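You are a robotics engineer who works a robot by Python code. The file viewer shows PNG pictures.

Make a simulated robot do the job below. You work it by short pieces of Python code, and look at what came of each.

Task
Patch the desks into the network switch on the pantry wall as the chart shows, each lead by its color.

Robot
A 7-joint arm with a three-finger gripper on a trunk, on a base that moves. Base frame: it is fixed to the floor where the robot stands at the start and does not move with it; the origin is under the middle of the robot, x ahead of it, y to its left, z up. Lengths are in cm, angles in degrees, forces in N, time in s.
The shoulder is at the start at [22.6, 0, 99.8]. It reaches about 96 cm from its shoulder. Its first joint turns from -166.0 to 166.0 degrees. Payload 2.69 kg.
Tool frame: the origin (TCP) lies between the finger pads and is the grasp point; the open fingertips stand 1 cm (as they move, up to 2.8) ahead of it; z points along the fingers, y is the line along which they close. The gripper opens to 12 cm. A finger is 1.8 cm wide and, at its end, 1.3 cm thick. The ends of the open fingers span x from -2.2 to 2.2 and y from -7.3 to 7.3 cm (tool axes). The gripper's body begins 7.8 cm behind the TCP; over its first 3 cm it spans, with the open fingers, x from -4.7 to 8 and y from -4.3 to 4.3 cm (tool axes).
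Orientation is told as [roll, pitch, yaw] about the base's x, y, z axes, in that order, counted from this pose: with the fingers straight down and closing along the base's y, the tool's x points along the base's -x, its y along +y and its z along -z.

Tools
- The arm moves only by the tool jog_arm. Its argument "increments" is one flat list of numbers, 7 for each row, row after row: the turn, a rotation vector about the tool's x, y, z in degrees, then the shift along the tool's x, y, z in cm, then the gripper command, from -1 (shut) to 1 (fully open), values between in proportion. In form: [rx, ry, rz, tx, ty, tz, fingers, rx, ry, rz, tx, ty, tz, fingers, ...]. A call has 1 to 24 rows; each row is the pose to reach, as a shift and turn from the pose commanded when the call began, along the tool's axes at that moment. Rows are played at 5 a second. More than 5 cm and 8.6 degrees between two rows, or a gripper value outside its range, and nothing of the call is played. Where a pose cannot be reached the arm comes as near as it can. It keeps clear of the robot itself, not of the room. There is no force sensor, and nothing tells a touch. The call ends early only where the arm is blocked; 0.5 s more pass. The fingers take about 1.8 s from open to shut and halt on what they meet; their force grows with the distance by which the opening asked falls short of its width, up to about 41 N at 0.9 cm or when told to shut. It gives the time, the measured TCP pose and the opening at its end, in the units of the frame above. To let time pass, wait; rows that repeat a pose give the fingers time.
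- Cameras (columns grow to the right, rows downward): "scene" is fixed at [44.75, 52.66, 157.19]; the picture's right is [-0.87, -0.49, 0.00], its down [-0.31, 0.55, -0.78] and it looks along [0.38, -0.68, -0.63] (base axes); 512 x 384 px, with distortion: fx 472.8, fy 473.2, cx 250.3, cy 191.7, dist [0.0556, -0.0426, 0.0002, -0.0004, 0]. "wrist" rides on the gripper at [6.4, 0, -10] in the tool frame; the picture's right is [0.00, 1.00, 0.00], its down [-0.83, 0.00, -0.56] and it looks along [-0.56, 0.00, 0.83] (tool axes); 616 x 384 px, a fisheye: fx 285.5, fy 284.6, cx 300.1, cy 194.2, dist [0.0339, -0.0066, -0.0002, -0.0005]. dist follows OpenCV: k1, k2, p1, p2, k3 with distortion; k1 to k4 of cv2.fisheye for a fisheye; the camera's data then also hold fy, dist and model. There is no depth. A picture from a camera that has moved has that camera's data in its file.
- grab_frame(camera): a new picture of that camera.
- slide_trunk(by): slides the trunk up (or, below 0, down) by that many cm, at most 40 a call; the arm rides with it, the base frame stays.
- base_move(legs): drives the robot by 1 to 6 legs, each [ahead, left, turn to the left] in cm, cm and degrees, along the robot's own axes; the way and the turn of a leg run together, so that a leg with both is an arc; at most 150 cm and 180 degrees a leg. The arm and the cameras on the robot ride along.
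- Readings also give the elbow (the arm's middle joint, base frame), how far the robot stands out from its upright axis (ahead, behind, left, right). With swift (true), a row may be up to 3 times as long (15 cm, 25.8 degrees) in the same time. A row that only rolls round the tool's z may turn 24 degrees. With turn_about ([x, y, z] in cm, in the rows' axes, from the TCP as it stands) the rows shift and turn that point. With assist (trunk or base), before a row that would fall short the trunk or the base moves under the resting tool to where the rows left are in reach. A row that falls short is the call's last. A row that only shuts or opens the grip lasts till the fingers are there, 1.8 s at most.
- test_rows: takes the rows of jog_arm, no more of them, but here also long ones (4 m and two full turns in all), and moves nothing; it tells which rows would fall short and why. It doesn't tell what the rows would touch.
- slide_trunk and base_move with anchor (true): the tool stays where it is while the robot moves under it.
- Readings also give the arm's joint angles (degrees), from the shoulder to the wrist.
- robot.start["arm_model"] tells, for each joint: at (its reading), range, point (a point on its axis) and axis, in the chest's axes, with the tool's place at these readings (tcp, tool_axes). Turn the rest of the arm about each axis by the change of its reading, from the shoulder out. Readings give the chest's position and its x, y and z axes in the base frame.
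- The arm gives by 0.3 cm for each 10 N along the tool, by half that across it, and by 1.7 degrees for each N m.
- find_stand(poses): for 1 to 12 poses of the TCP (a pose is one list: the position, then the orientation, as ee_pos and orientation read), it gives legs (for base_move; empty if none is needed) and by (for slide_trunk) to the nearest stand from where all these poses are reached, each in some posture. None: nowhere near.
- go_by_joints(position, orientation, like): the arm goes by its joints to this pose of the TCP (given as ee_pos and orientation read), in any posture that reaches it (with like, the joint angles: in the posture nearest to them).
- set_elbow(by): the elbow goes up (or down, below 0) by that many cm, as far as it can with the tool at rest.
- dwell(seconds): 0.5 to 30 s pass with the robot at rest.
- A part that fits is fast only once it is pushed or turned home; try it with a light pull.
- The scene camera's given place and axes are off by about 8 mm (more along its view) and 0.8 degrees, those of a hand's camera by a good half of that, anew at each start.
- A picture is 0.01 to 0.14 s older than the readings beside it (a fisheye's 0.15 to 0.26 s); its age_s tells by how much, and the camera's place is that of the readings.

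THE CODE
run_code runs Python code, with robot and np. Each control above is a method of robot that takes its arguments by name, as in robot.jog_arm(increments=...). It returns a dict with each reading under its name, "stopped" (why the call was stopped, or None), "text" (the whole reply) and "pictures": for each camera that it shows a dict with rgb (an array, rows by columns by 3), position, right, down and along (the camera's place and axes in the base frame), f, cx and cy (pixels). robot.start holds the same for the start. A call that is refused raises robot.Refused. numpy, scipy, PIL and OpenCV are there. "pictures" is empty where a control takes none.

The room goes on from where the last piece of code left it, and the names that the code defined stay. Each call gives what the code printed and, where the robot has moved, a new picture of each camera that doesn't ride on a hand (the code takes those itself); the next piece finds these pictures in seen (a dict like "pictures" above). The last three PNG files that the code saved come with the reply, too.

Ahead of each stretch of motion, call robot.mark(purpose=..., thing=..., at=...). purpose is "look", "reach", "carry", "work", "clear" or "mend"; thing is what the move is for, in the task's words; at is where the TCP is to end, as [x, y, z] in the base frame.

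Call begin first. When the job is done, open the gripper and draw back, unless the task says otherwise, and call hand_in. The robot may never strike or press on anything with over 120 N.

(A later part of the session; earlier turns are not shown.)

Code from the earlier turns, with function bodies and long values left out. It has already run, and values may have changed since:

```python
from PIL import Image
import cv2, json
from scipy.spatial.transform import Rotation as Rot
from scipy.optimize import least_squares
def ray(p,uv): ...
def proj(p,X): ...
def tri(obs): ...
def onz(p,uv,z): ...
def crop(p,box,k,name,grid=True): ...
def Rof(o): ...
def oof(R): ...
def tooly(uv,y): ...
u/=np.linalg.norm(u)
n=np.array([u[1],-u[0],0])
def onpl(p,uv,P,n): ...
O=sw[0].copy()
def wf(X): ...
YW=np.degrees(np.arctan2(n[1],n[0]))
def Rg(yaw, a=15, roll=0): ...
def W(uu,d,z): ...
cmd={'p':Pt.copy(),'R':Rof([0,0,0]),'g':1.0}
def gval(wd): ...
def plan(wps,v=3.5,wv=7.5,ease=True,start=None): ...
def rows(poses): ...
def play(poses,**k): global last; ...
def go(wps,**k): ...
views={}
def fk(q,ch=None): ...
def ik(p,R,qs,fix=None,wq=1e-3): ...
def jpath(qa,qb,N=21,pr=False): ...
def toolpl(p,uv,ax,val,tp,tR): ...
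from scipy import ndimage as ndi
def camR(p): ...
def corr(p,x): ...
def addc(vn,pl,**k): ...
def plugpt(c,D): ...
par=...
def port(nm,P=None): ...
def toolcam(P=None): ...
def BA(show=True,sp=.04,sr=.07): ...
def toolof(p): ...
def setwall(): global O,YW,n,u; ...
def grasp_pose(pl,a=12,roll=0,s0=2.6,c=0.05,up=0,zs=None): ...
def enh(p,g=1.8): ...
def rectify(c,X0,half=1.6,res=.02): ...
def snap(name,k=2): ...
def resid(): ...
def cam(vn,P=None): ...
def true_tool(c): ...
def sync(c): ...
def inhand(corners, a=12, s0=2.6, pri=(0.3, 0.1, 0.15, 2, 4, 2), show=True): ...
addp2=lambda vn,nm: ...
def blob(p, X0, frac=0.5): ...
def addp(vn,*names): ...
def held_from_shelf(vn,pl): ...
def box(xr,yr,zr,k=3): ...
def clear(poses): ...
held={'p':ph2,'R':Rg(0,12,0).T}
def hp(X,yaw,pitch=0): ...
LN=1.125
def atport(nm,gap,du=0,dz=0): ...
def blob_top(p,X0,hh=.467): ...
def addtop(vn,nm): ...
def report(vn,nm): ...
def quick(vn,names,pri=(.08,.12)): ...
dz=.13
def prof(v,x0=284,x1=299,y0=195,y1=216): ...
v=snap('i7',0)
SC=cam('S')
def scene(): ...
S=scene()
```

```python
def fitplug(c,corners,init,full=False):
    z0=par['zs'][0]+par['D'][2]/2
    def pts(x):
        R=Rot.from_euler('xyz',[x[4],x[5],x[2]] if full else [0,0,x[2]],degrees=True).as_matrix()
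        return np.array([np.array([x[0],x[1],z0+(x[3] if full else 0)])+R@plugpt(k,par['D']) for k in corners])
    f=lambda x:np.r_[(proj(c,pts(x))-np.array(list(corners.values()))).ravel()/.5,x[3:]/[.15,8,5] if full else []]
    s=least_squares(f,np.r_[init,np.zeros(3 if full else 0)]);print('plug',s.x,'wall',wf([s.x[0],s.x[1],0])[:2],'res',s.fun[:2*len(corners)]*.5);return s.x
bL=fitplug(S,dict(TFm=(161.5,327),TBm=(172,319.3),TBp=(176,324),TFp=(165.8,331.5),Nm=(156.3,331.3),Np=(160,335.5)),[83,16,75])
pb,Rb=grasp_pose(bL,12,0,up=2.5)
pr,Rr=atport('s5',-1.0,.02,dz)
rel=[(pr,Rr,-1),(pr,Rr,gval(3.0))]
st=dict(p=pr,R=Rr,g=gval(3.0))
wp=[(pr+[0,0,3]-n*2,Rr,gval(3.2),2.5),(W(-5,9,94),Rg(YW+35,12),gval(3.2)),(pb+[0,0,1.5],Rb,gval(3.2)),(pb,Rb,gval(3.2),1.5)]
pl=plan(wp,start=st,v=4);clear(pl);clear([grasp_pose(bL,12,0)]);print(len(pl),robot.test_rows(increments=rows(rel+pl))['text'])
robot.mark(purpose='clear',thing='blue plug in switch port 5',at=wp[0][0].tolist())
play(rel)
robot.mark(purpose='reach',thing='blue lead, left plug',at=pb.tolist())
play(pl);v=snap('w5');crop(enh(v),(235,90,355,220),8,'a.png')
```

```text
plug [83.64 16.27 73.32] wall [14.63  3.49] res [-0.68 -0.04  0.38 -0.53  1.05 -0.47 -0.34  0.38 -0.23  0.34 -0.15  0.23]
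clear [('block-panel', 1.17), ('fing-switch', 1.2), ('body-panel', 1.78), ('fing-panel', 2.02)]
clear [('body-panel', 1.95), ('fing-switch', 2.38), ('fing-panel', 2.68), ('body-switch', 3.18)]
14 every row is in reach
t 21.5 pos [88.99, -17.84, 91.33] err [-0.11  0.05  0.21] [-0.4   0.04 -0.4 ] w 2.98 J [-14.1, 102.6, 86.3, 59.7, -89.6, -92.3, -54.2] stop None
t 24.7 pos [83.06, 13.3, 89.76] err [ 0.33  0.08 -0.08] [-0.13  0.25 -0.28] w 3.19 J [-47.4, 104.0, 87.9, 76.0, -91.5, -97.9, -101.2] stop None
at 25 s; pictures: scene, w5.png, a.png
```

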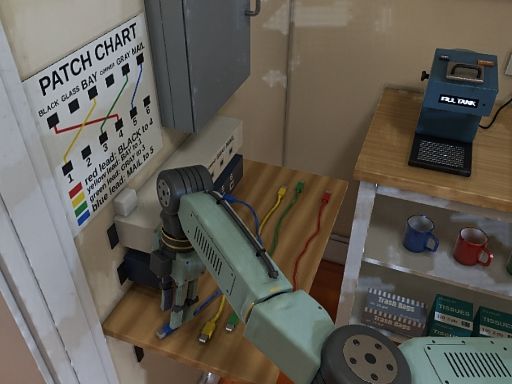

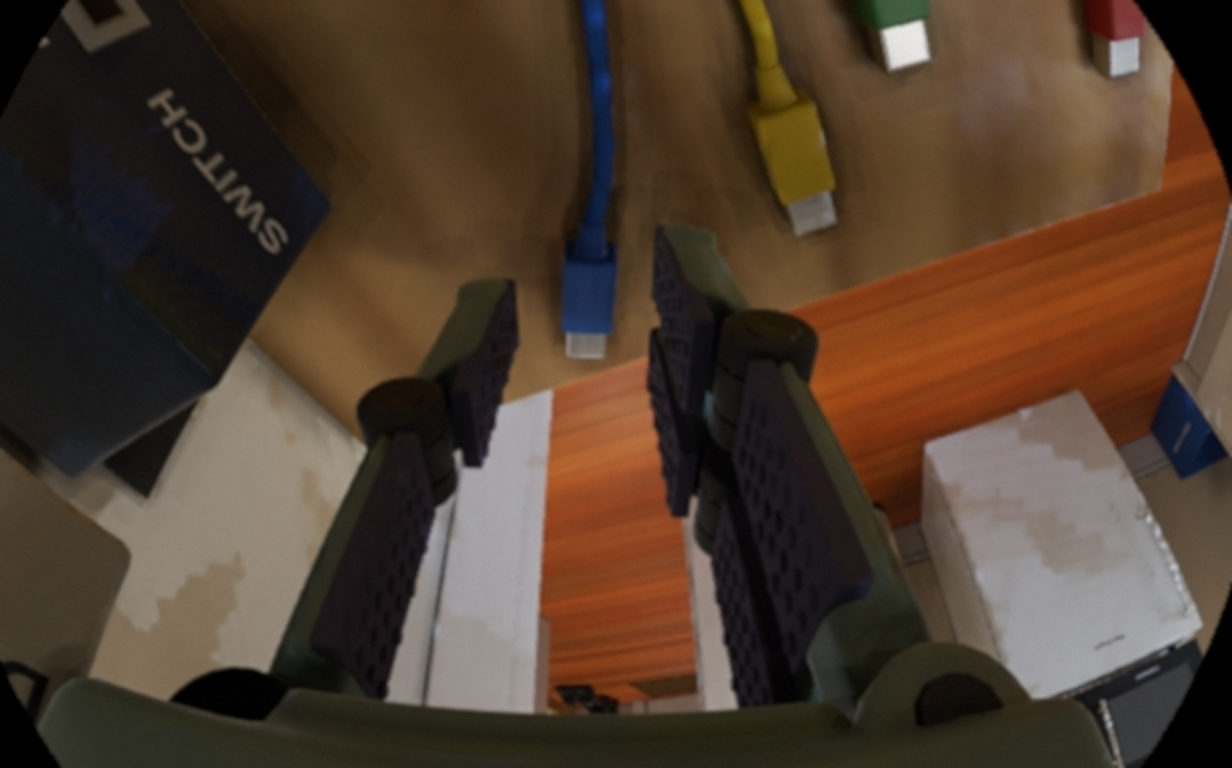

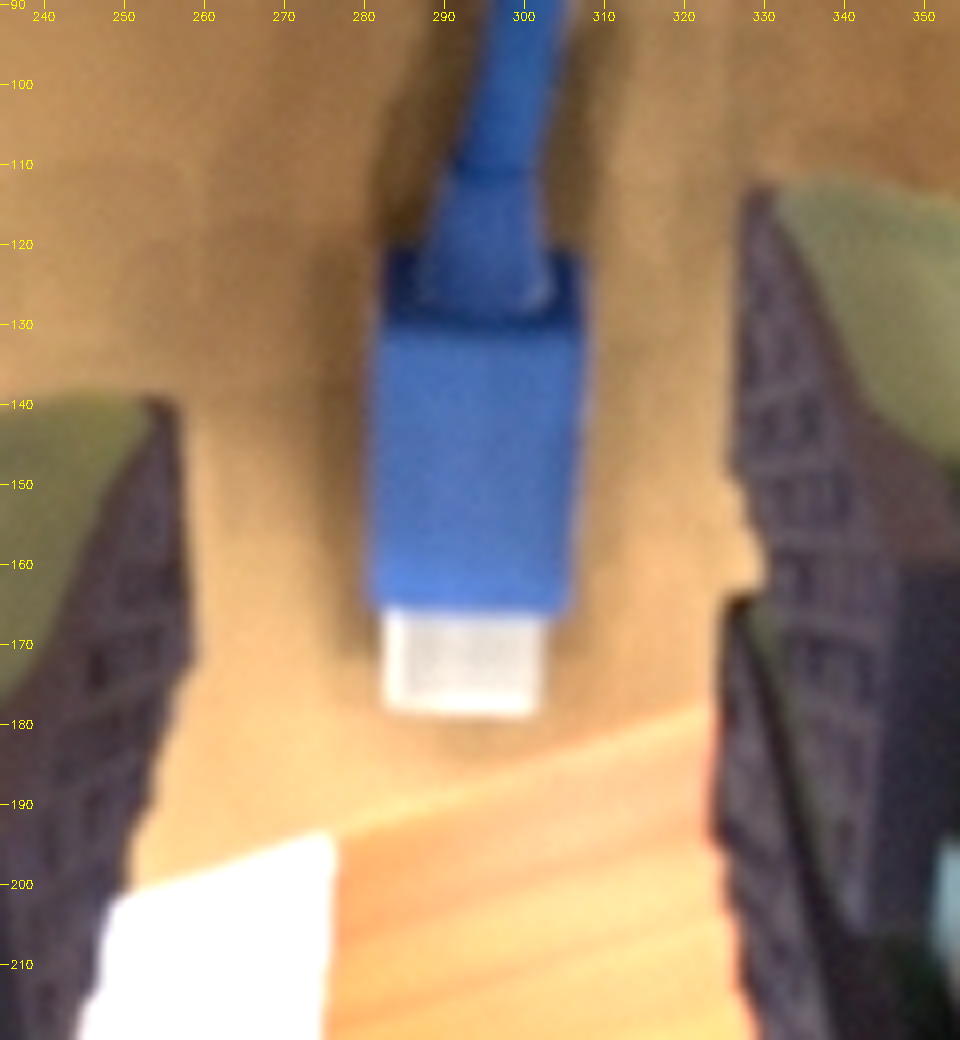

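```python
c=cam('w5')
cw=dict(TBm=(281,130.3),TBp=(308,131.2),TFm=(280.7,165.6),TFp=(305.5,166.3),Nm=(282.6,178.4),Np=(301.9,179),BBm=(282.5,120.7),BBp=(307.3,121.2))
fitplug(c,cw,bL,True);bL=fitplug(c,cw,bL)
sync(c)
def pick(pl,thing,name,roll=0,a=12,s0=2.6,c=0.02):
    p,R=grasp_pose(pl,a,roll,s0=s0,c=c);clear([(p,R)])
    robot.mark(purpose='reach',thing=thing,at=p.tolist());g=cmd['g']
    play([(p+[0,0,1.4],R,g),(p+[0,0,.45],R,g),(p,R,g),(p,R,-1)])
    v=snap(name);crop(enh(v),(235,100,355,230),8,'a.png');return v
pick(bL,'blue lead, left plug','g2');
```

```text
plug [83.67 16.08 70.65 -0.26 -0.2   0.67] wall [14.43  3.49] res [ 0.28  0.11 -0.09  0.19  0.25  0.55 -0.52  0.66  0.43 -0.02 -0.15 -0.02 -0.31 -0.89  0.1  -0.45]
plug [83.62 15.91 70.69] wall [14.27  3.57] res [ 0.01 -0.45  0.16 -0.32 -0.    1.   -0.31  1.17  0.24  0.8   0.01  0.86 -0.49 -1.41  0.37 -0.92]
sync [ 0.12  0.09 -0.18] [-0.19  0.19 -0.02]
clear [('body-panel', 2.12), ('fing-switch', 2.39), ('fing-panel', 2.82), ('body-switch', 3.28)]
t 26.4 pos [82.64, 13.01, 87.63] err [0.08 0.1  0.32] [ 0.22 -0.28 -0.14] w 1.51 J [-48.6, 102.9, 89.3, 79.4, -90.5, -95.2, -100.9] stop None
at 26 s; pictures: scene, g2.png, a.png
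```

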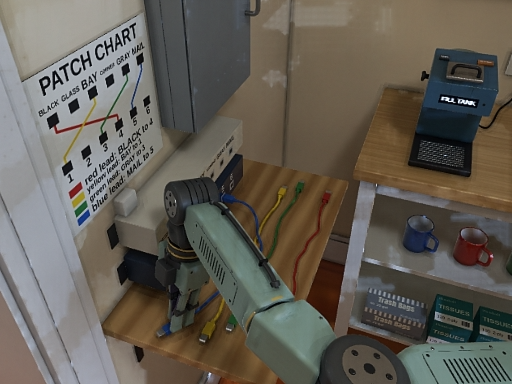

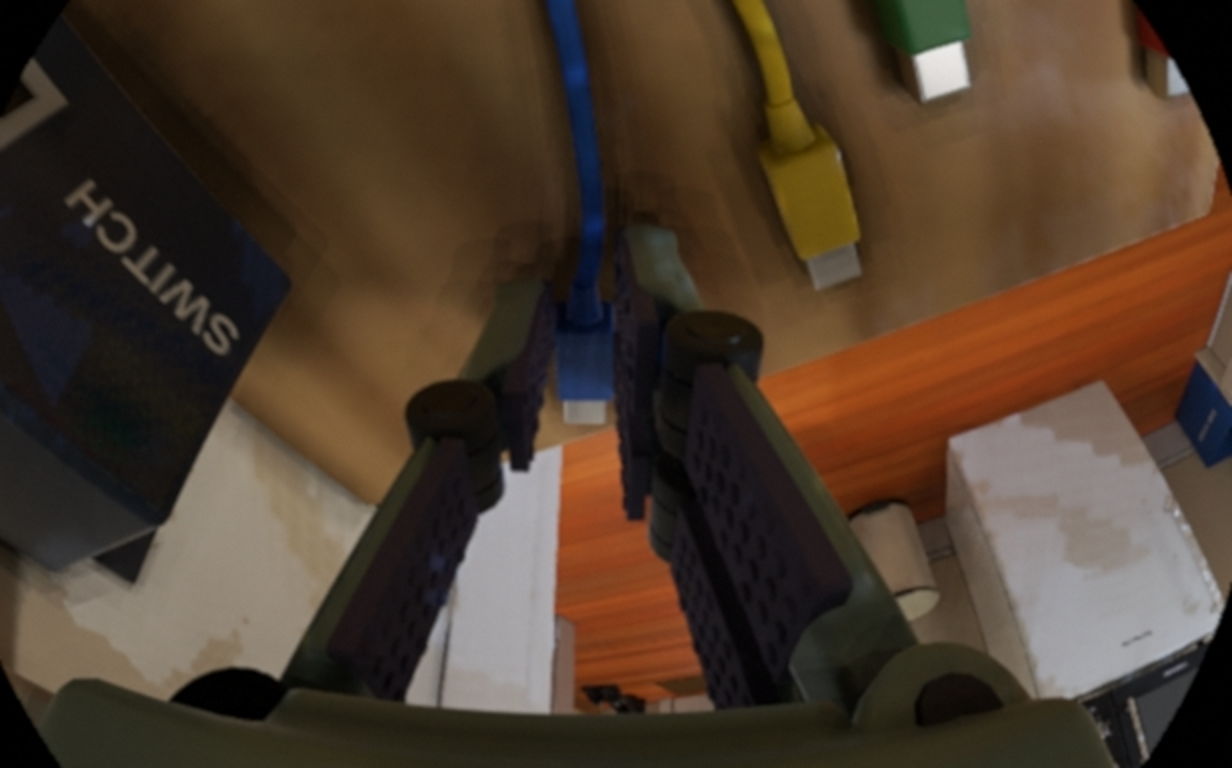

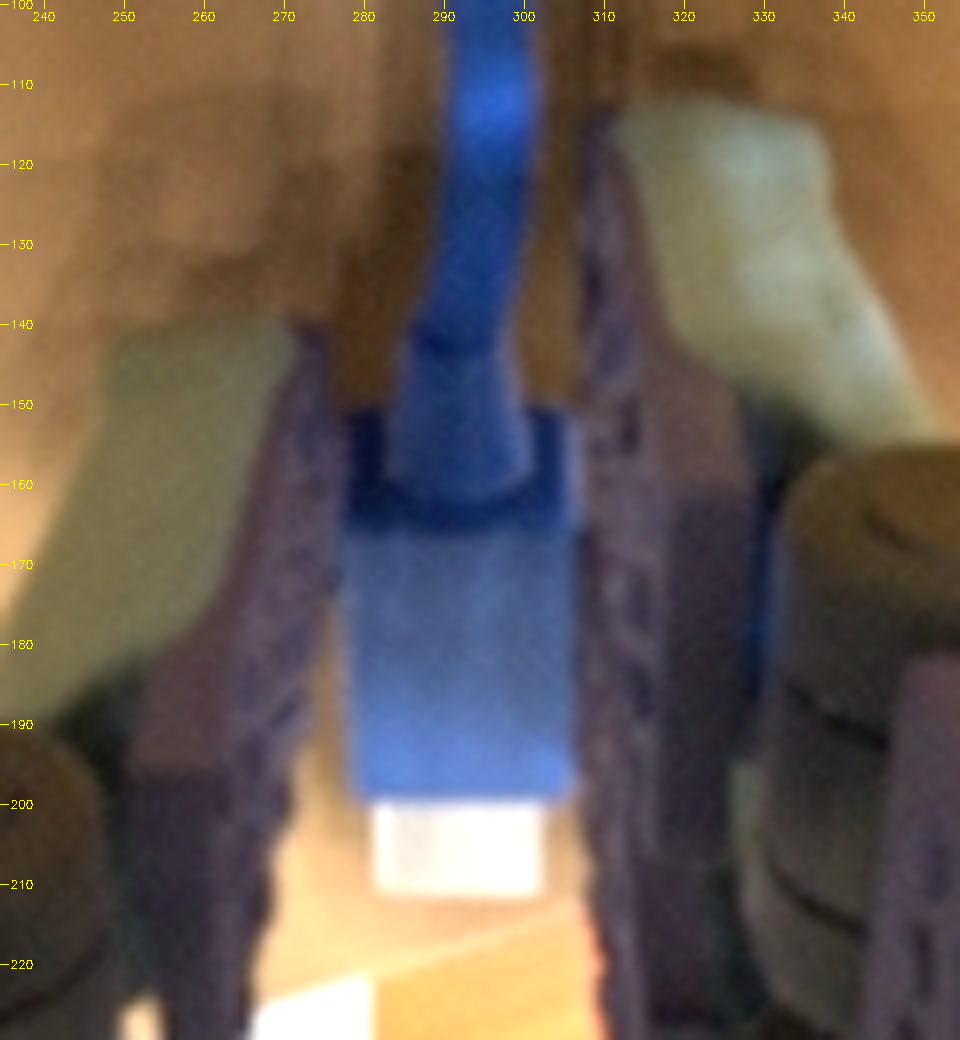

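```python
RH=Rg(0,12,0).T
PREF=np.array([-2.52,-.04,3.28]);PREF=held_from_shelf('g1','bRg')[0]+RH@[.085,0,-.128]
SIG=dict(TF=200.6,N=212.5,uc=291.75)
def setheld(TF,N,uc):
    dv=((TF-SIG['TF'])+(N-SIG['N']))/2;du=uc-SIG['uc']
    held['R']=RH;held['p']=PREF+RH@[dv*.055,du*.054,dv*.025];print('held',held['p'])
setheld(199.7,211.6,291.9)
cmd_before=cmd['p'].copy()
def carry(wp,nm,thing,name,v=3.5):
    wp=wp+[(*atport(nm,.8),-1,1.5)]
    pl=plan(wp,v=v);clear(pl);clear([atport(nm,-LN)]);t=robot.test_rows(increments=rows(pl[:24]))['text'];print(len(pl),t)
    assert 'every row' in t
    robot.mark(purpose='carry',thing=thing,at=wp[-1][0].tolist())
    play(pl);vv=snap(name);crop(enh(vv),(235,130,355,260),8,'a.png')
wp=[(cmd['p']+[0,0,3]-n*1.5,cmd['R'],-1,2.),(*hp(W(3,9,96),YW+45),-1),(*hp(W(-12,9,101),YW+20),-1),(*hp(W(-24.5,5,98.6),YW+1),-1)]
carry(wp,'p6','blue lead to MAIL','j1')
```

```text
held [-2.53 -0.03  3.44]
clear [('fing-panel', 2.38), ('body-panel', 2.46), ('block-cab', 2.55), ('fing-switch', 2.8)]
clear [('fing-panel', 0.46), ('block-cab', 0.62), ('body-cab', 2.65), ('fing-cab', 3.25)]
18 every row is in reach
t 30.3 pos [87.9, -23.04, 101.0] err [-0.14  0.09  0.12] [ 0.14 -0.28 -0.59] w 1.51 J [-2.4, 110.2, 85.4, 44.8, -91.6, -99.9, -50.9] stop None
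at 30 s; pictures: scene, j1.png, a.png
```

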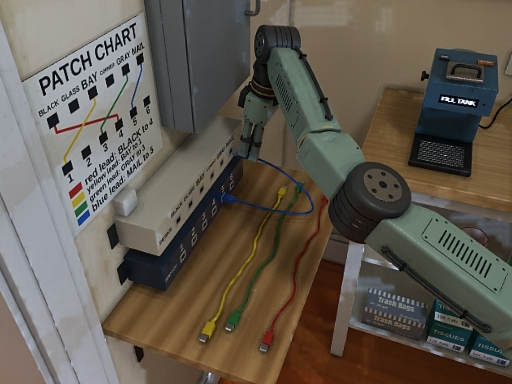

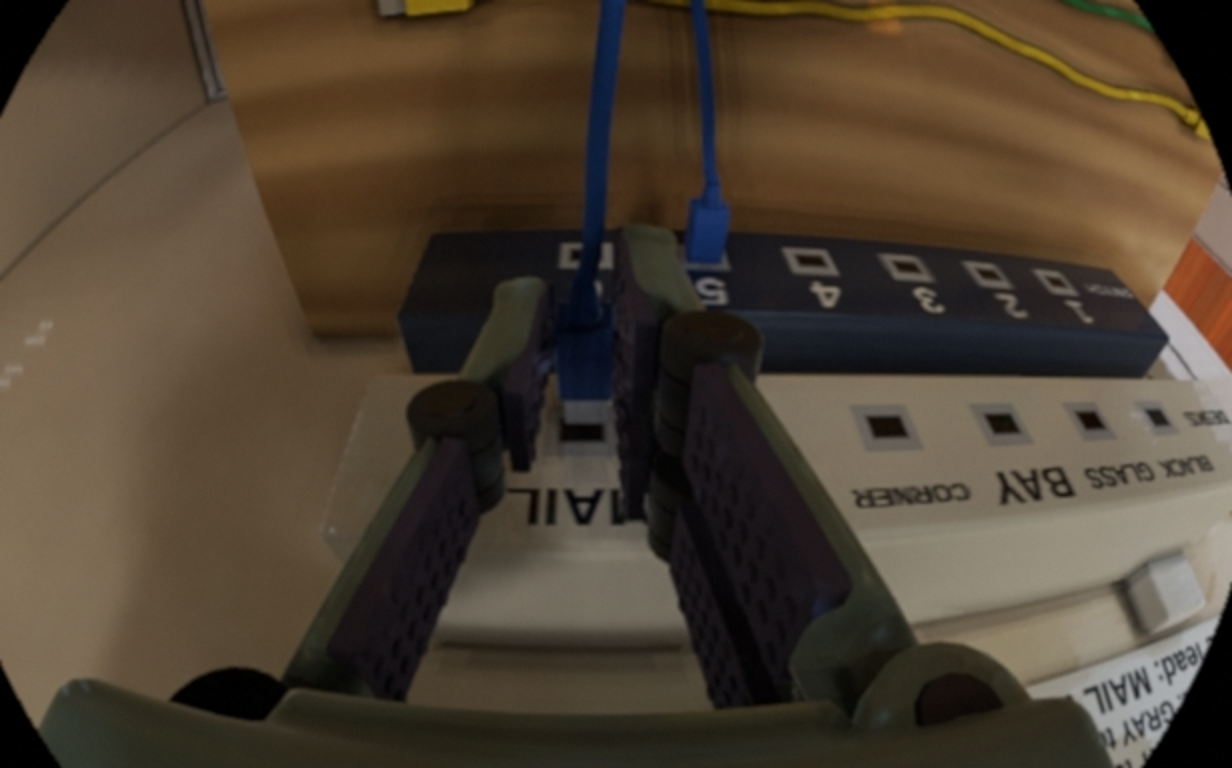

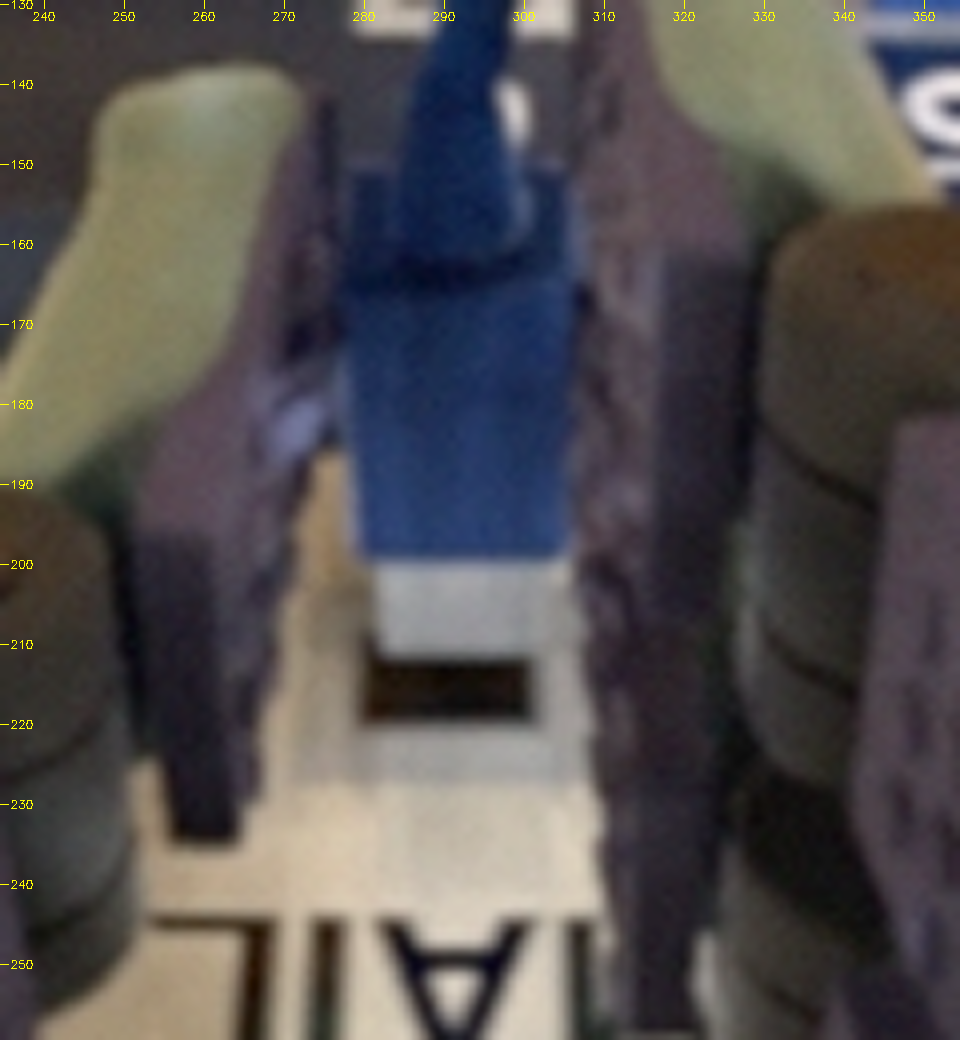

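```python
addp('j1','p4','p3','p2','s4','s3','s2');addtop('j1','p6')
quick('j1',['p4','p3','p2','s4','s3','s2','p6t'],pri=(.12,.15));report('j1','p6')
```

```text
j1 p4 [443.2  212.88] size [1.3  0.91] off [-0.12 -0.07]
j1 p3 [500.81 211.33] size [1.29 0.91] off [-0.13 -0.07]
j1 p2 [544.9  209.74] size [1.27 0.9 ] off [-0.16 -0.06]
j1 s4 [404.97 129.91] size [1.31 0.88] off [-0.13 -0.12]
j1 s3 [452.95 133.09] size [1.22 0.88] off [-0.14 -0.1 ]
j1 s2 [493.76 136.8 ] size [1.2  0.88] off [-0.16 -0.08]
j1 p6 [290.45 214.35] w 1.3561946790000388 off [-0.14 -0.08]
v [ 0.08  0.04  0.01 -0.07  0.19 -0.04] res [-0.07 -0.04 -0.06 -0.05  0.05 -0.06  0.    0.07  0.07  0.04  0.07  0.01 -0.    0.04]
nose vs port: u 0.121 gap 0.969 z 0.176 rpy [ 0.13 -0.28 -0.11]
pred px {'Nm': [281.7, 211.2], 'Np': [302.2, 211.3], 'TFm': [278.3, 199.6], 'TFp': [304.8, 199.7], 'BBm': [277.2, 149.5], 'BBp': [305.4, 149.6]}
at 30 s; pictures: none, as the robot has not moved
```

```python
def gapof(vn,nm):
    tp,tR=true_tool(cam(vn));N=tp+tR@(held['p']+held['R']@[LN,0,0]);return -(N-port(nm))@n
def insert(vn,nm,refs,thing):
    sync(cam(vn))
    robot.mark(purpose='work',thing=thing,at=atport(nm,-LN)[0].tolist())
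    play([(*atport(nm,g),-1) for g in(.35,.05,-.3,-.6,-.85)])
    snap(vn+'a',0);quick(vn+'a',refs,pri=(.15,.2));report(vn+'a',nm)
    if gapof(vn+'a',nm)>-.25:
        crop(enh(views[vn+'a']),(235,130,355,260),8,'a.png');print('NOT IN');return
    play([(*atport(nm,g),-1) for g in(-1.25,-1.65,-1.97)])
    snap(vn+'b',0);quick(vn+'b',refs,pri=(.15,.2));report(vn+'b',nm)
    if gapof(vn+'b',nm)>-1.03:
        crop(enh(views[vn+'b']),(235,130,355,260),8,'a.png');print('NOT HOME');return
    play([(*atport(nm,g),-1) for g in(-1.3,-.8)])
    snap(vn+'c',0);quick(vn+'c',refs,pri=(.15,.2));report(vn+'c',nm)
    Image.fromarray(np.hstack([crop(enh(views[vn+k]),(262,170,322,260),7,None) for k in'abc'])).save('a.png')
def report(vn,nm):
    tp,tR=true_tool(cam(vn));N=tp+tR@(held['p']+held['R']@[LN,0,0]);d=N-port(nm)
    print(vn,'nose vs port: u %.3f gap %.3f z %.3f'%(d@u,-d@n,d[2]),'rpy',Rot.from_matrix(tR@held['R']).as_euler('xyz',degrees=True)-[0,0,YW])
insert('j1','p6',['p4','p3','p2','s4','s3','s2'],'blue plug into MAIL')
```

```text
sync [-0.2   0.09  0.15] [ 0.17 -0.26 -0.11]
t 31.7 pos [89.08, -23.19, 100.99] err [-0.59 -0.31  0.11] [0.09 0.72 0.03] w 1.51 J [2.4, 109.7, 86.4, 35.0, -90.1, -100.5, -46.0] stop None
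v [ 0.07 -0.09 -0.08 -0.31  0.09  0.1 ] res [ 0.   -0.09 -0.01 -0.04  0.12 -0.01 -0.08  0.   -0.02  0.08  0.01  0.13]
j1a nose vs port: u -0.056 gap -0.295 z 0.072 rpy [0.2  0.33 0.25]
t 32.5 pos [89.88, -22.87, 101.16] err [-0.9  -0.16  0.28] [ 0.12  1.84 -0.14] w 1.51 J [7.1, 109.5, 87.3, 25.4, -88.9, -101.3, -40.7] stop None
v [ 0.15 -0.1   0.06 -0.52  0.04  0.03] res [-0.02 -0.15  0.04 -0.06  0.13 -0.02 -0.06  0.09  0.03  0.13 -0.1   0.09]
j1b nose vs port: u -0.048 gap -0.937 z 0.073 rpy [0.35 1.12 0.25]
NOT HOME
at 32 s; pictures: scene, a.png
```

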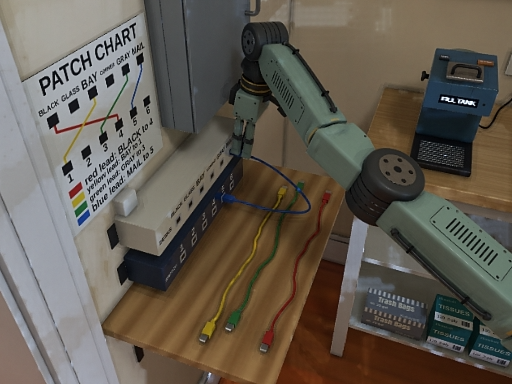

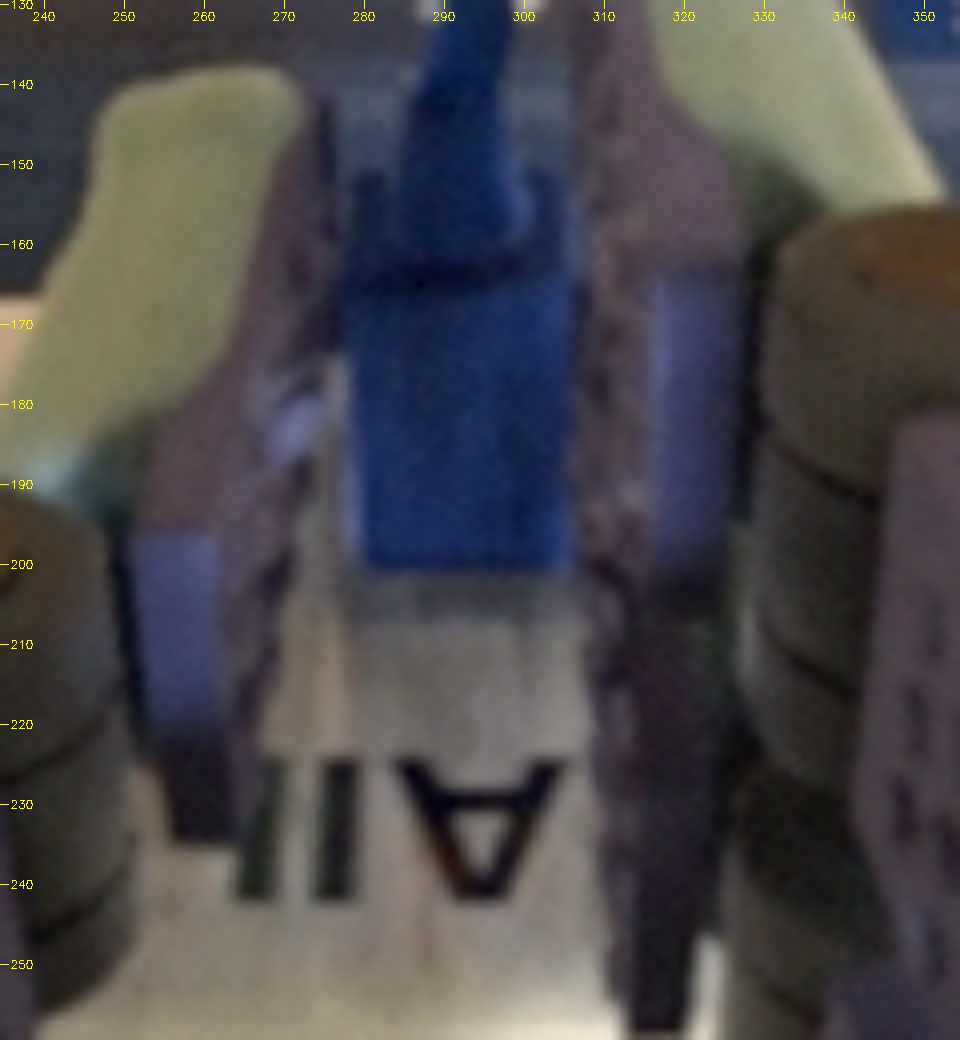

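```python
def atport(nm,gap,du=0,dz=0,pitch=0): 
    N=port(nm)-n*gap+u*du+[0,0,dz];p,R=hp([0,0,0],YW,pitch);return N-R@(held['p']+held['R']@[LN,0,0]),R
refs=['p4','p3','p2','s4','s3','s2']
play([(*atport('p6',-2.2,0,0,-.6),-1)]);snap('j1c',0);quick('j1c',refs,pri=(.15,.3));report('j1c','p6')
play([(*atport('p6',g),-1) for g in(-1.4,-.8)]);snap('j1d',0);quick('j1d',refs,pri=(.15,.3));report('j1d','p6')
Image.fromarray(np.hstack([crop(enh(views['j1'+k]),(262,170,322,260),7,None) for k in'bcd'])).save('a.png')
for k in'bcd': print(prof(views['j1'+k],y1=228))
```

```text
t 32.8 pos [89.9, -22.91, 101.19] err [-1.07 -0.23  0.36] [0.35 2.28 0.13] w 1.51 J [7.7, 109.5, 87.6, 24.6, -88.6, -101.4, -40.4] stop None
v [ 0.12  0.    0.04 -0.09 -0.14  0.02] res [ 0.05 -0.02 -0.02  0.04  0.   -0.01  0.02 -0.    0.01 -0.01 -0.07  0.02]
j1c nose vs port: u -0.072 gap -0.921 z 0.075 rpy [0.54 1.48 0.19]
t 33.6 pos [89.77, -23.02, 100.97] err [ 0.15 -0.13  0.09] [-0.16 -0.23  0.04] w 1.51 J [2.2, 109.5, 85.7, 35.2, -89.1, -99.9, -46.0] stop None
v [-0.01  0.08  0.04  0.25  0.25  0.25] res [-0.    0.01 -0.08  0.04 -0.   -0.01  0.02 -0.    0.02 -0.04  0.07 -0.01]
j1d nose vs port: u -0.080 gap -0.908 z 0.161 rpy [0.18 0.07 0.28]
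[17. 18. 18. 17. 15. 14. 17. 21. 21. 21. 23. 26. 30. 36. 38. 38. 38. 37. 37. 38. 38. 39. 40. 41. 41. 42. 42. 42. 41. 38. 34. 33. 31.]
[18. 18. 18. 17. 15. 13. 16. 20. 21. 21. 23. 27. 32. 37. 39. 39. 38. 38. 38. 39. 40. 41. 42. 42. 43. 43. 43. 42. 37. 34. 33. 34. 31.]
[19. 19. 18. 17. 16. 18. 20. 20. 21. 22. 26. 32. 37. 40. 40. 41. 40. 40. 40. 40. 41. 42. 43. 43. 44. 45. 45. 43. 39. 35. 34. 34. 33.]
at 34 s; pictures: scene, a.png
```

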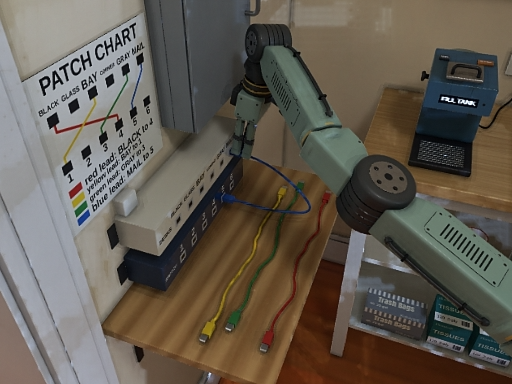

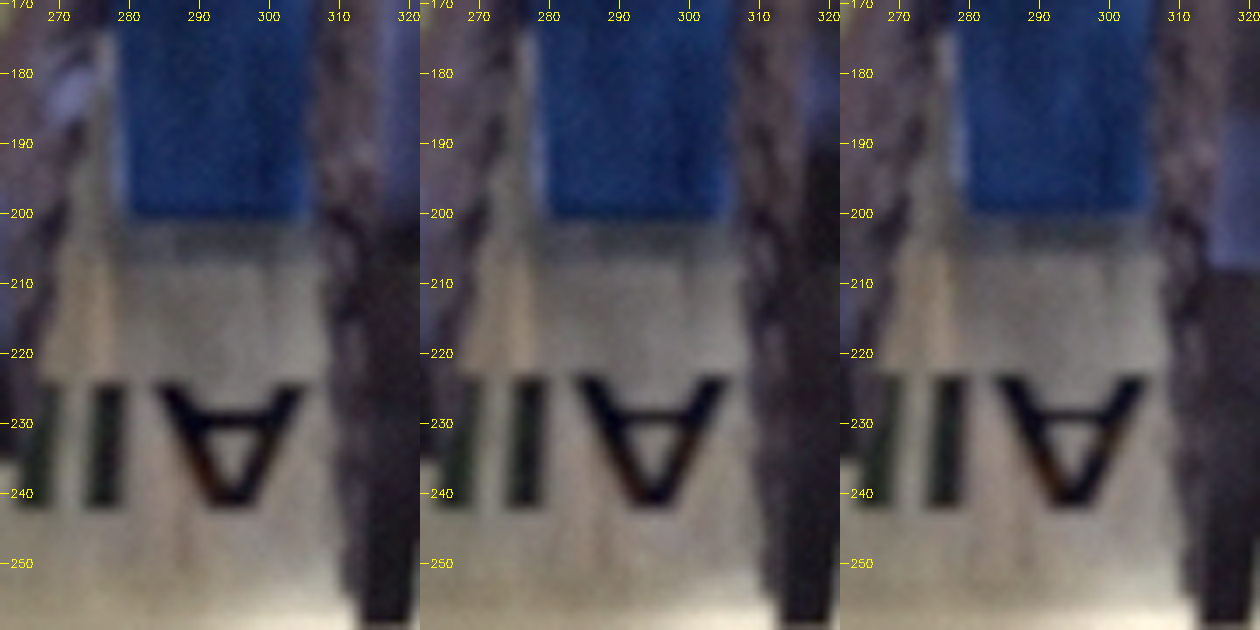

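```python
play([(*atport('p6',-.6),-1)]);snap('j1e',0);quick('j1e',refs,pri=(.15,.3));report('j1e','p6');print(prof(views['j1e'],y1=228))
zs=par['zs'][0]
print('right end',wf(onz(cam('w2'),(290,211.5),zs)),wf(onz(SC,(348,181.5),zs)),'left end',wf(onz(cam('w5'),(300,186),zs)),wf(onz(cam('w5'),(581,94),zs)))
print('far wall',wf(tri([(SC,(275,78)),(cam('w1'),(180,312))])[0]),tri([(SC,(275,78)),(cam('w1'),(180,312))])[1])
S=scene();crop(S,(200,120,350,250),8,'a.png')
```

```text
t 34.0 pos [89.73, -23.03, 100.94] err [ 0.31 -0.11  0.06] [-0.   -0.61  0.17] w 1.51 J [1.4, 109.5, 85.6, 36.8, -89.0, -99.5, -46.9] stop None
v [0.06 0.2  0.05 0.21 0.14 0.12] res [ 0.03  0.05 -0.07  0.02 -0.04  0.01  0.06  0.05 -0.02 -0.13  0.06 -0.02]
j1e nose vs port: u -0.077 gap -0.899 z 0.156 rpy [-0.05 -0.5   0.34]
[17. 17. 17. 16. 15. 17. 18. 18. 19. 20. 23. 26. 30. 35. 37. 37. 37. 37. 37. 37. 38. 38. 39. 40. 41. 41. 41. 41. 40. 36. 33. 32. 30.]
right end [-42.01  12.1   84.1 ] [-41.93  24.98  84.1 ] left end [16.79  2.84 84.1 ] [16.83 24.21 84.1 ]
far wall [-72.    -6.02  93.17] [array([-2.5,  3. ]), array([-4. ,  2.8])]
at 34 s; pictures: scene, a.png
```

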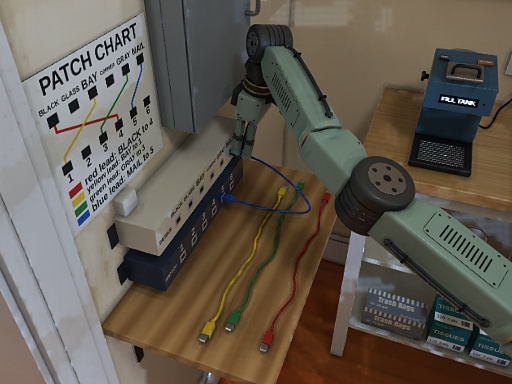

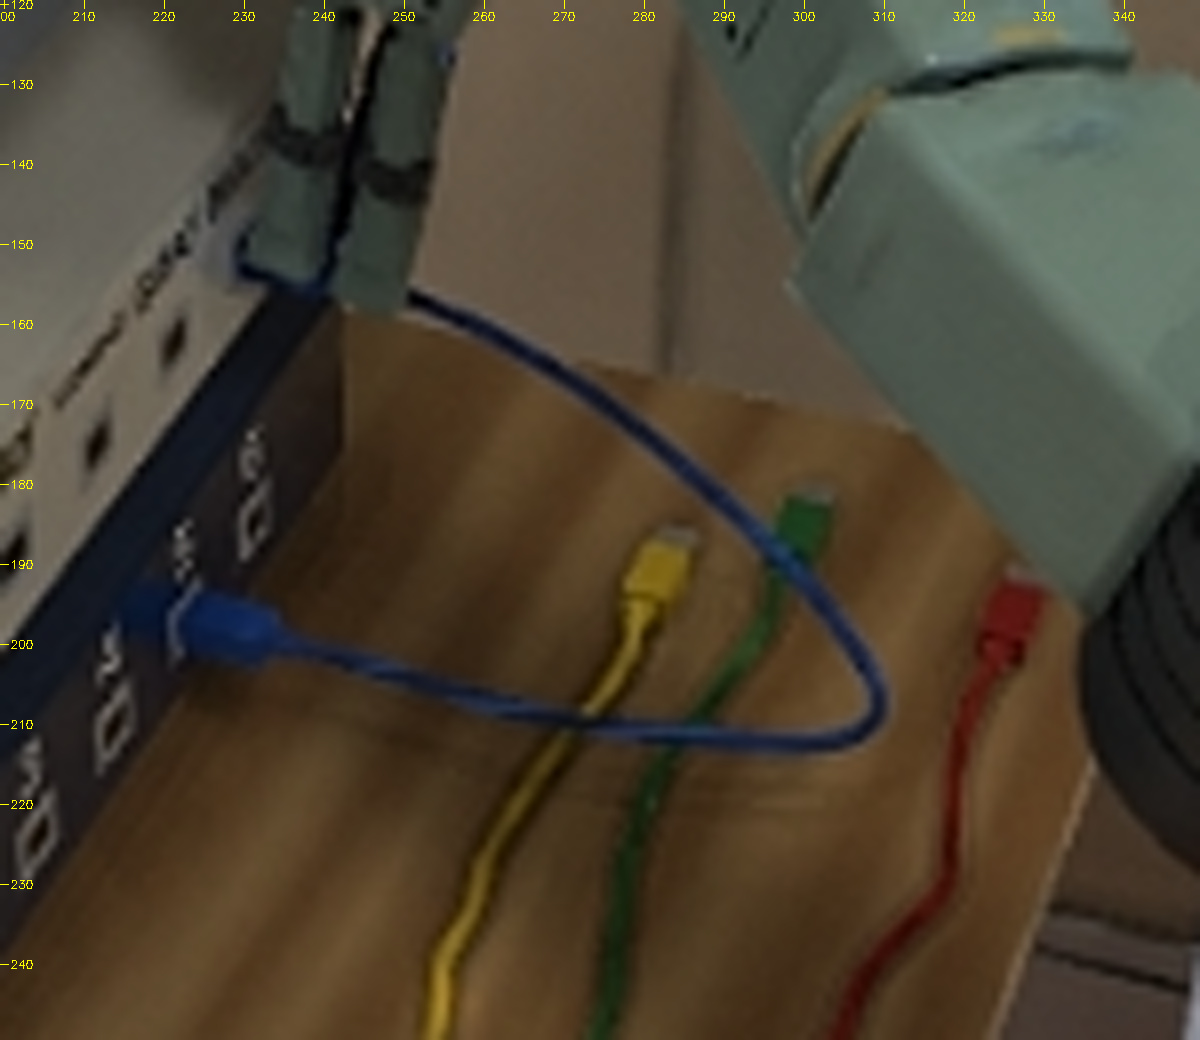

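```python
def hpimg(v):
    g=v['rgb'].astype(np.float32).mean(2);g=cv2.GaussianBlur(g,(0,0),.8);b=cv2.GaussianBlur(g,(0,0),5);return (g-b)/(b+12)
fm=np.zeros((384,616),np.uint8)
cv2.fillPoly(fm,[np.array([(240,130),(280,130),(280,100),(350,100),(390,160),(470,310),(570,340),(570,384),(20,384),(20,335),(130,325),(195,200)]),],1)
cv2.fillPoly(fm,[np.array([(272,212),(304,212),(304,262),(262,262)])],0)
def relpose(va,vb,rowsel=('s','p')):
    ca=cam(va);uu,zz=np.meshgrid(np.arange(-32,7,.06),np.r_[np.arange(86.5,92,.06),np.arange(96,101.6,.06)])
    X=O+uu.reshape(-1,1)*u;X[:,2]=zz.ravel();m=proj(ca,X)
    ok=(m[:,0]>30)&(m[:,0]<590)&(m[:,1]>5)&(m[:,1]<378);X=X[ok];m=m[ok];ok=fm[m[:,1].astype(int),m[:,0].astype(int)]==0;X=X[ok];m=m[ok]
    A=hpimg(views[va]);B=hpimg(views[vb]);sa=lambda I,m:ndi.map_coordinates(I,[m[:,1],m[:,0]],order=1)
    a=sa(A,m);gm=sa(np.hypot(*np.gradient(A)),m);ok=gm>.02;X=X[ok][::2];a=a[ok][::2]
    def cb(x):
        q=dict(views[vb]);q.update({k:ca[k] for k in('position','right','down','along')});return corr(q,x)
    c0=cam(vb);x0=np.r_[camR(ca).T@(c0['position']-ca['position']),Rot.from_matrix(camR(ca).T@camR(c0)).as_rotvec(degrees=True)]
    s=least_squares(lambda x:sa(B,proj(cb(x+x0),X))-a,np.zeros(6),loss='soft_l1',f_scale=.03,diff_step=None,x_scale=[.05]*3+[.2]*3)
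    out=[]
    for c in(ca,cb(s.x+x0)):
        tp,tR=true_tool(c);out.append(wf(tp+tR@held['p']))
    print(va,'->',vb,'plug front moved (u,d,z)',np.round(out[1]-out[0],3).tolist(),'abs',out[1],len(X))
for k in('j1a','j1b','j1c','j1e'): relpose('j1d',k)
for k in('i4','i5','i6'): relpose('i7',k)
def edge(v,x0,x1,y0,y1,ch=None):
    I=v['rgb'][y0:y1,x0:x1].astype(float);p=(I[...,2]-I[...,0]).mean(1) if ch else I.mean((1,2));d=np.abs(np.diff(p));i=d.argmax();w_=d[max(i-1,0):i+2];return round(y0+.5+(w_*np.arange(max(i-1,0),max(i-1,0)+len(w_))).sum()/w_.sum(),2)
for k in('j1','j1a','j1b','j1c','j1d','j1e','i1','i4','i5','i6','i7'): print(k,'body front',edge(views[k],284,299,195,205,1),'back top',edge(views[k],284,299,163,170))
```

```text
j1d -> j1a plug front moved (u,d,z) [0.015, 0.657, -0.073] abs [-25.09   0.88  98.13] 21412
j1d -> j1b plug front moved (u,d,z) [0.012, 0.016, -0.055] abs [-25.1    0.24  98.15] 21412
j1d -> j1c plug front moved (u,d,z) [0.011, 0.008, -0.042] abs [-25.1    0.23  98.16] 21412
j1d -> j1e plug front moved (u,d,z) [0.002, 0.017, -0.007] abs [-25.11   0.24  98.2 ] 21412
i7 -> i4 plug front moved (u,d,z) [0.024, 0.588, -0.007] abs [-20.01   0.7   88.33] 10900
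i7 -> i5 plug front moved (u,d,z) [0.01, 0.094, 0.011] abs [-20.03   0.2   88.35] 10900
i7 -> i6 plug front moved (u,d,z) [0.003, 0.006, 0.016] abs [-20.04   0.12  88.36] 10900
j1 body front 199.56 back top 166.42
j1a body front 200.62 back top 165.69
j1b body front 200.54 back top 166.43
j1c body front 200.56 back top 166.44
j1d body front 200.52 back top 166.49
j1e body front 200.47 back top 166.46
i1 body front 201.39 back top 166.53
i4 body front 201.36 back top 166.74
i5 body front 201.38 back top 167.44
i6 body front 200.55 back top 167.5
i7 body front 200.51 back top 166.58
at 34 s; pictures: none, as the robot has not moved
```

```python
def leave(nm,gap,thing,wp,nxt,name,pl_target,roll=0,a=12,v=4,up=2.5):
    pr,Rr=atport(nm,gap);g=gval(3.2)
    pb,Rb=grasp_pose(pl_target,a,roll,up=up)
    rel=[(pr,Rr,-1),(pr,Rr,g)]
    wps=[(pr+[0,0,3]-n*1.5,Rr,g,2.5)]+[(x[0],x[1],g) for x in wp]+[(pb+[0,0,1.5],Rb,g),(pb,Rb,g,1.5)]
    pl=plan(wps,start=dict(p=pr,R=Rr,g=g),v=v);clear(pl);t=robot.test_rows(increments=rows((rel+pl)[:24]))['text'];print(len(pl),t);assert 'every row' in t
    robot.mark(purpose='clear',thing=thing,at=wps[0][0].tolist());play(rel)
    robot.mark(purpose='reach',thing=nxt,at=pb.tolist());play(pl)
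    vv=snap(name);crop(enh(vv,1.4),(235,90,355,220),8,'a.png')
gL=np.array([73.8,9.1,99.5])
leave('p6',-.92,'blue plug in MAIL',[(W(-14,10,103),Rg(YW+25,12)),(W(0,14,96),Rg(YW+70,12))],'green lead, left plug','w6',gL)
```

```text
clear [('fing-panel', 1.12), ('block-cab', 1.28), ('body-cab', 3.13), ('fing-cab', 3.38)]
17 every row is in reach
t 34.8 pos [89.7, -23.21, 100.97] err [-0.04 -0.34  0.09] [ 0.1   0.01 -0.29] w 3.2 J [3.0, 109.5, 85.8, 33.9, -88.9, -100.0, -44.9] stop None
t 38.7 pos [74.37, 5.71, 89.81] err [ 0.04 -0.25 -0.03] [-0.07 -0.21 -0.24] w 3.2 J [-50.0, 108.6, 87.9, 94.2, -101.6, -100.1, -143.2] stop None
at 39 s; pictures: scene, w6.png, a.png
```

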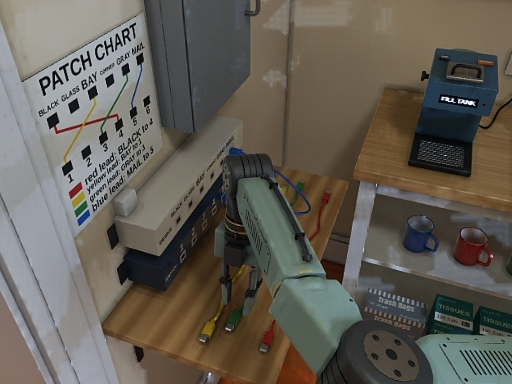

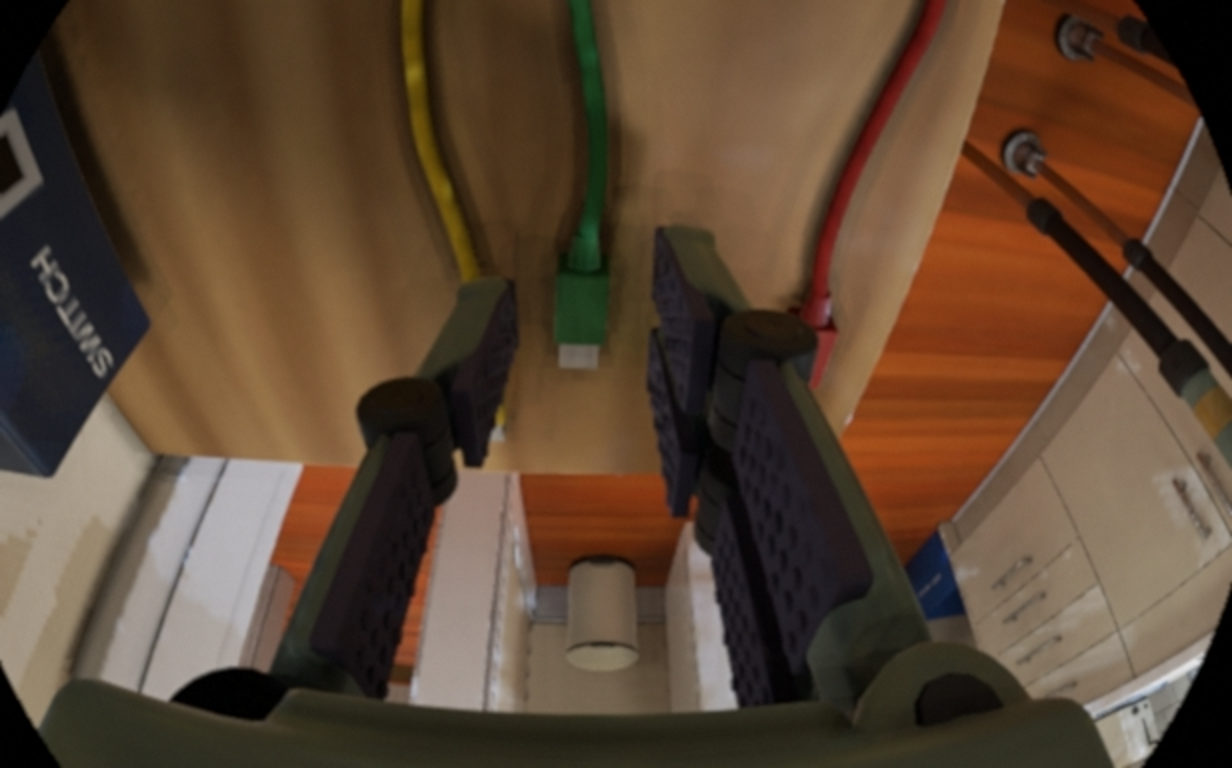

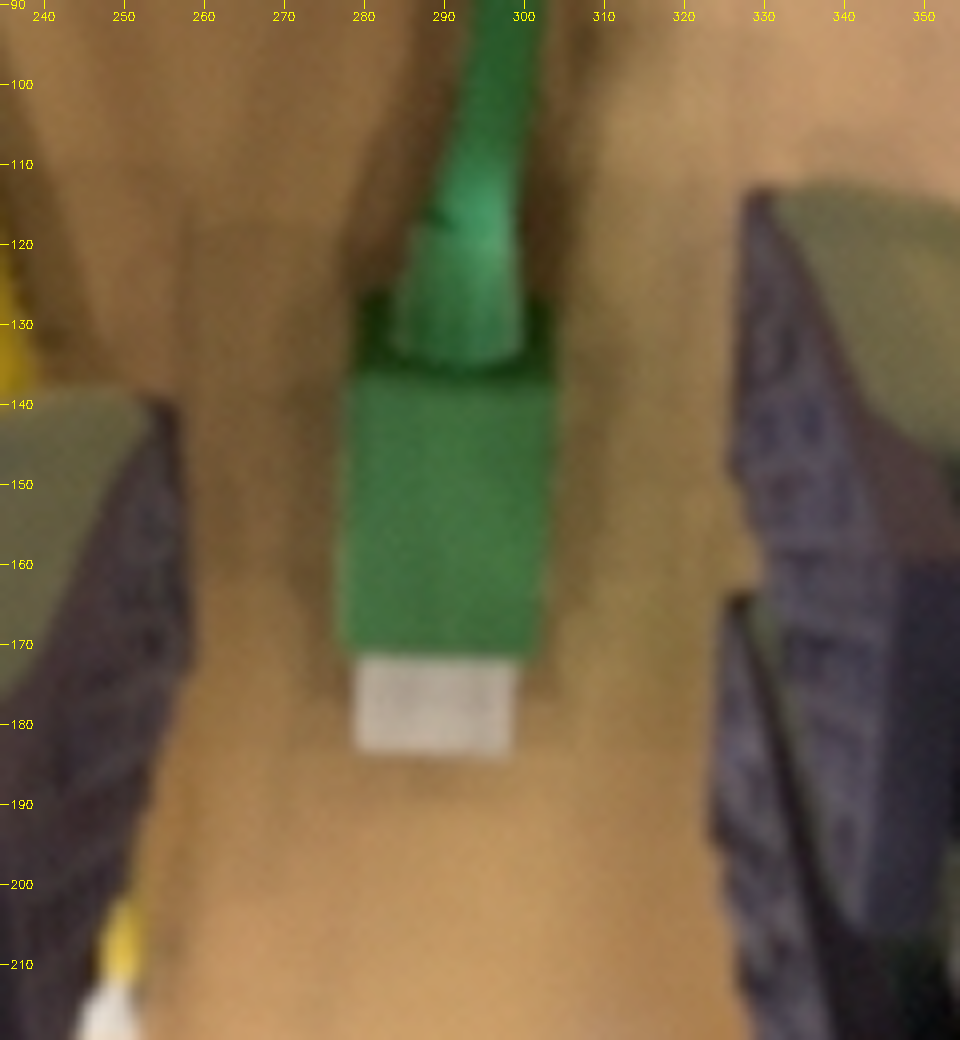

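```python
c=cam('w6')
cw=dict(TBm=(277.7,136.7),TBp=(304.3,137.5),TFm=(276.6,171.2),TFp=(301.6,171.9),Nm=(279,183.4),Np=(298.3,184.1),BBm=(279,126.5),BBp=(303.8,127))
fitplug(c,cw,gL,True);gL=fitplug(c,cw,gL)
print('yellow cable',[wf(onz(c,q,84.4)).round(1).tolist() for q in[(233,135),(225,110),(211,70)]])
sync(c);cmd['g']=gval(2.5)
pick(gL,'green lead, left plug','g3');
```

```text
plug [74.04  8.83 96.24 -0.12 -0.92  0.78] wall [ 8.72 14.12] res [ 0.12 -0.02 -0.05  0.24  0.73  0.35 -0.44  0.52  0.34 -0.   -0.4  -0.05 -0.27 -0.75 -0.03 -0.22]
plug [74.04  8.75 96.43] wall [ 8.64 14.13] res [-0.14 -0.52 -0.11 -0.07  0.59  0.52 -0.37  0.89  0.31  0.46 -0.27  0.59 -0.2  -1.06  0.21 -0.37]
yellow cable [[6.5, 10.9, 84.4], [4.9, 10.6, 84.4], [2.5, 10.2, 84.4]]
sync [ 0.01 -0.34 -0.15] [-0.24 -0.15  0.11]
clear [('body-panel', 9.92), ('fing-switch', 10.29), ('body-switch', 10.32), ('fing-panel', 10.38)]
t 40.6 pos [74.41, 5.66, 87.42] err [0.02 0.07 0.11] [ 0.28  0.23 -0.08] w 1.52 J [-50.0, 106.6, 89.4, 95.7, -99.1, -98.7, -141.4] stop None
at 41 s; pictures: scene, g3.png, a.png
```

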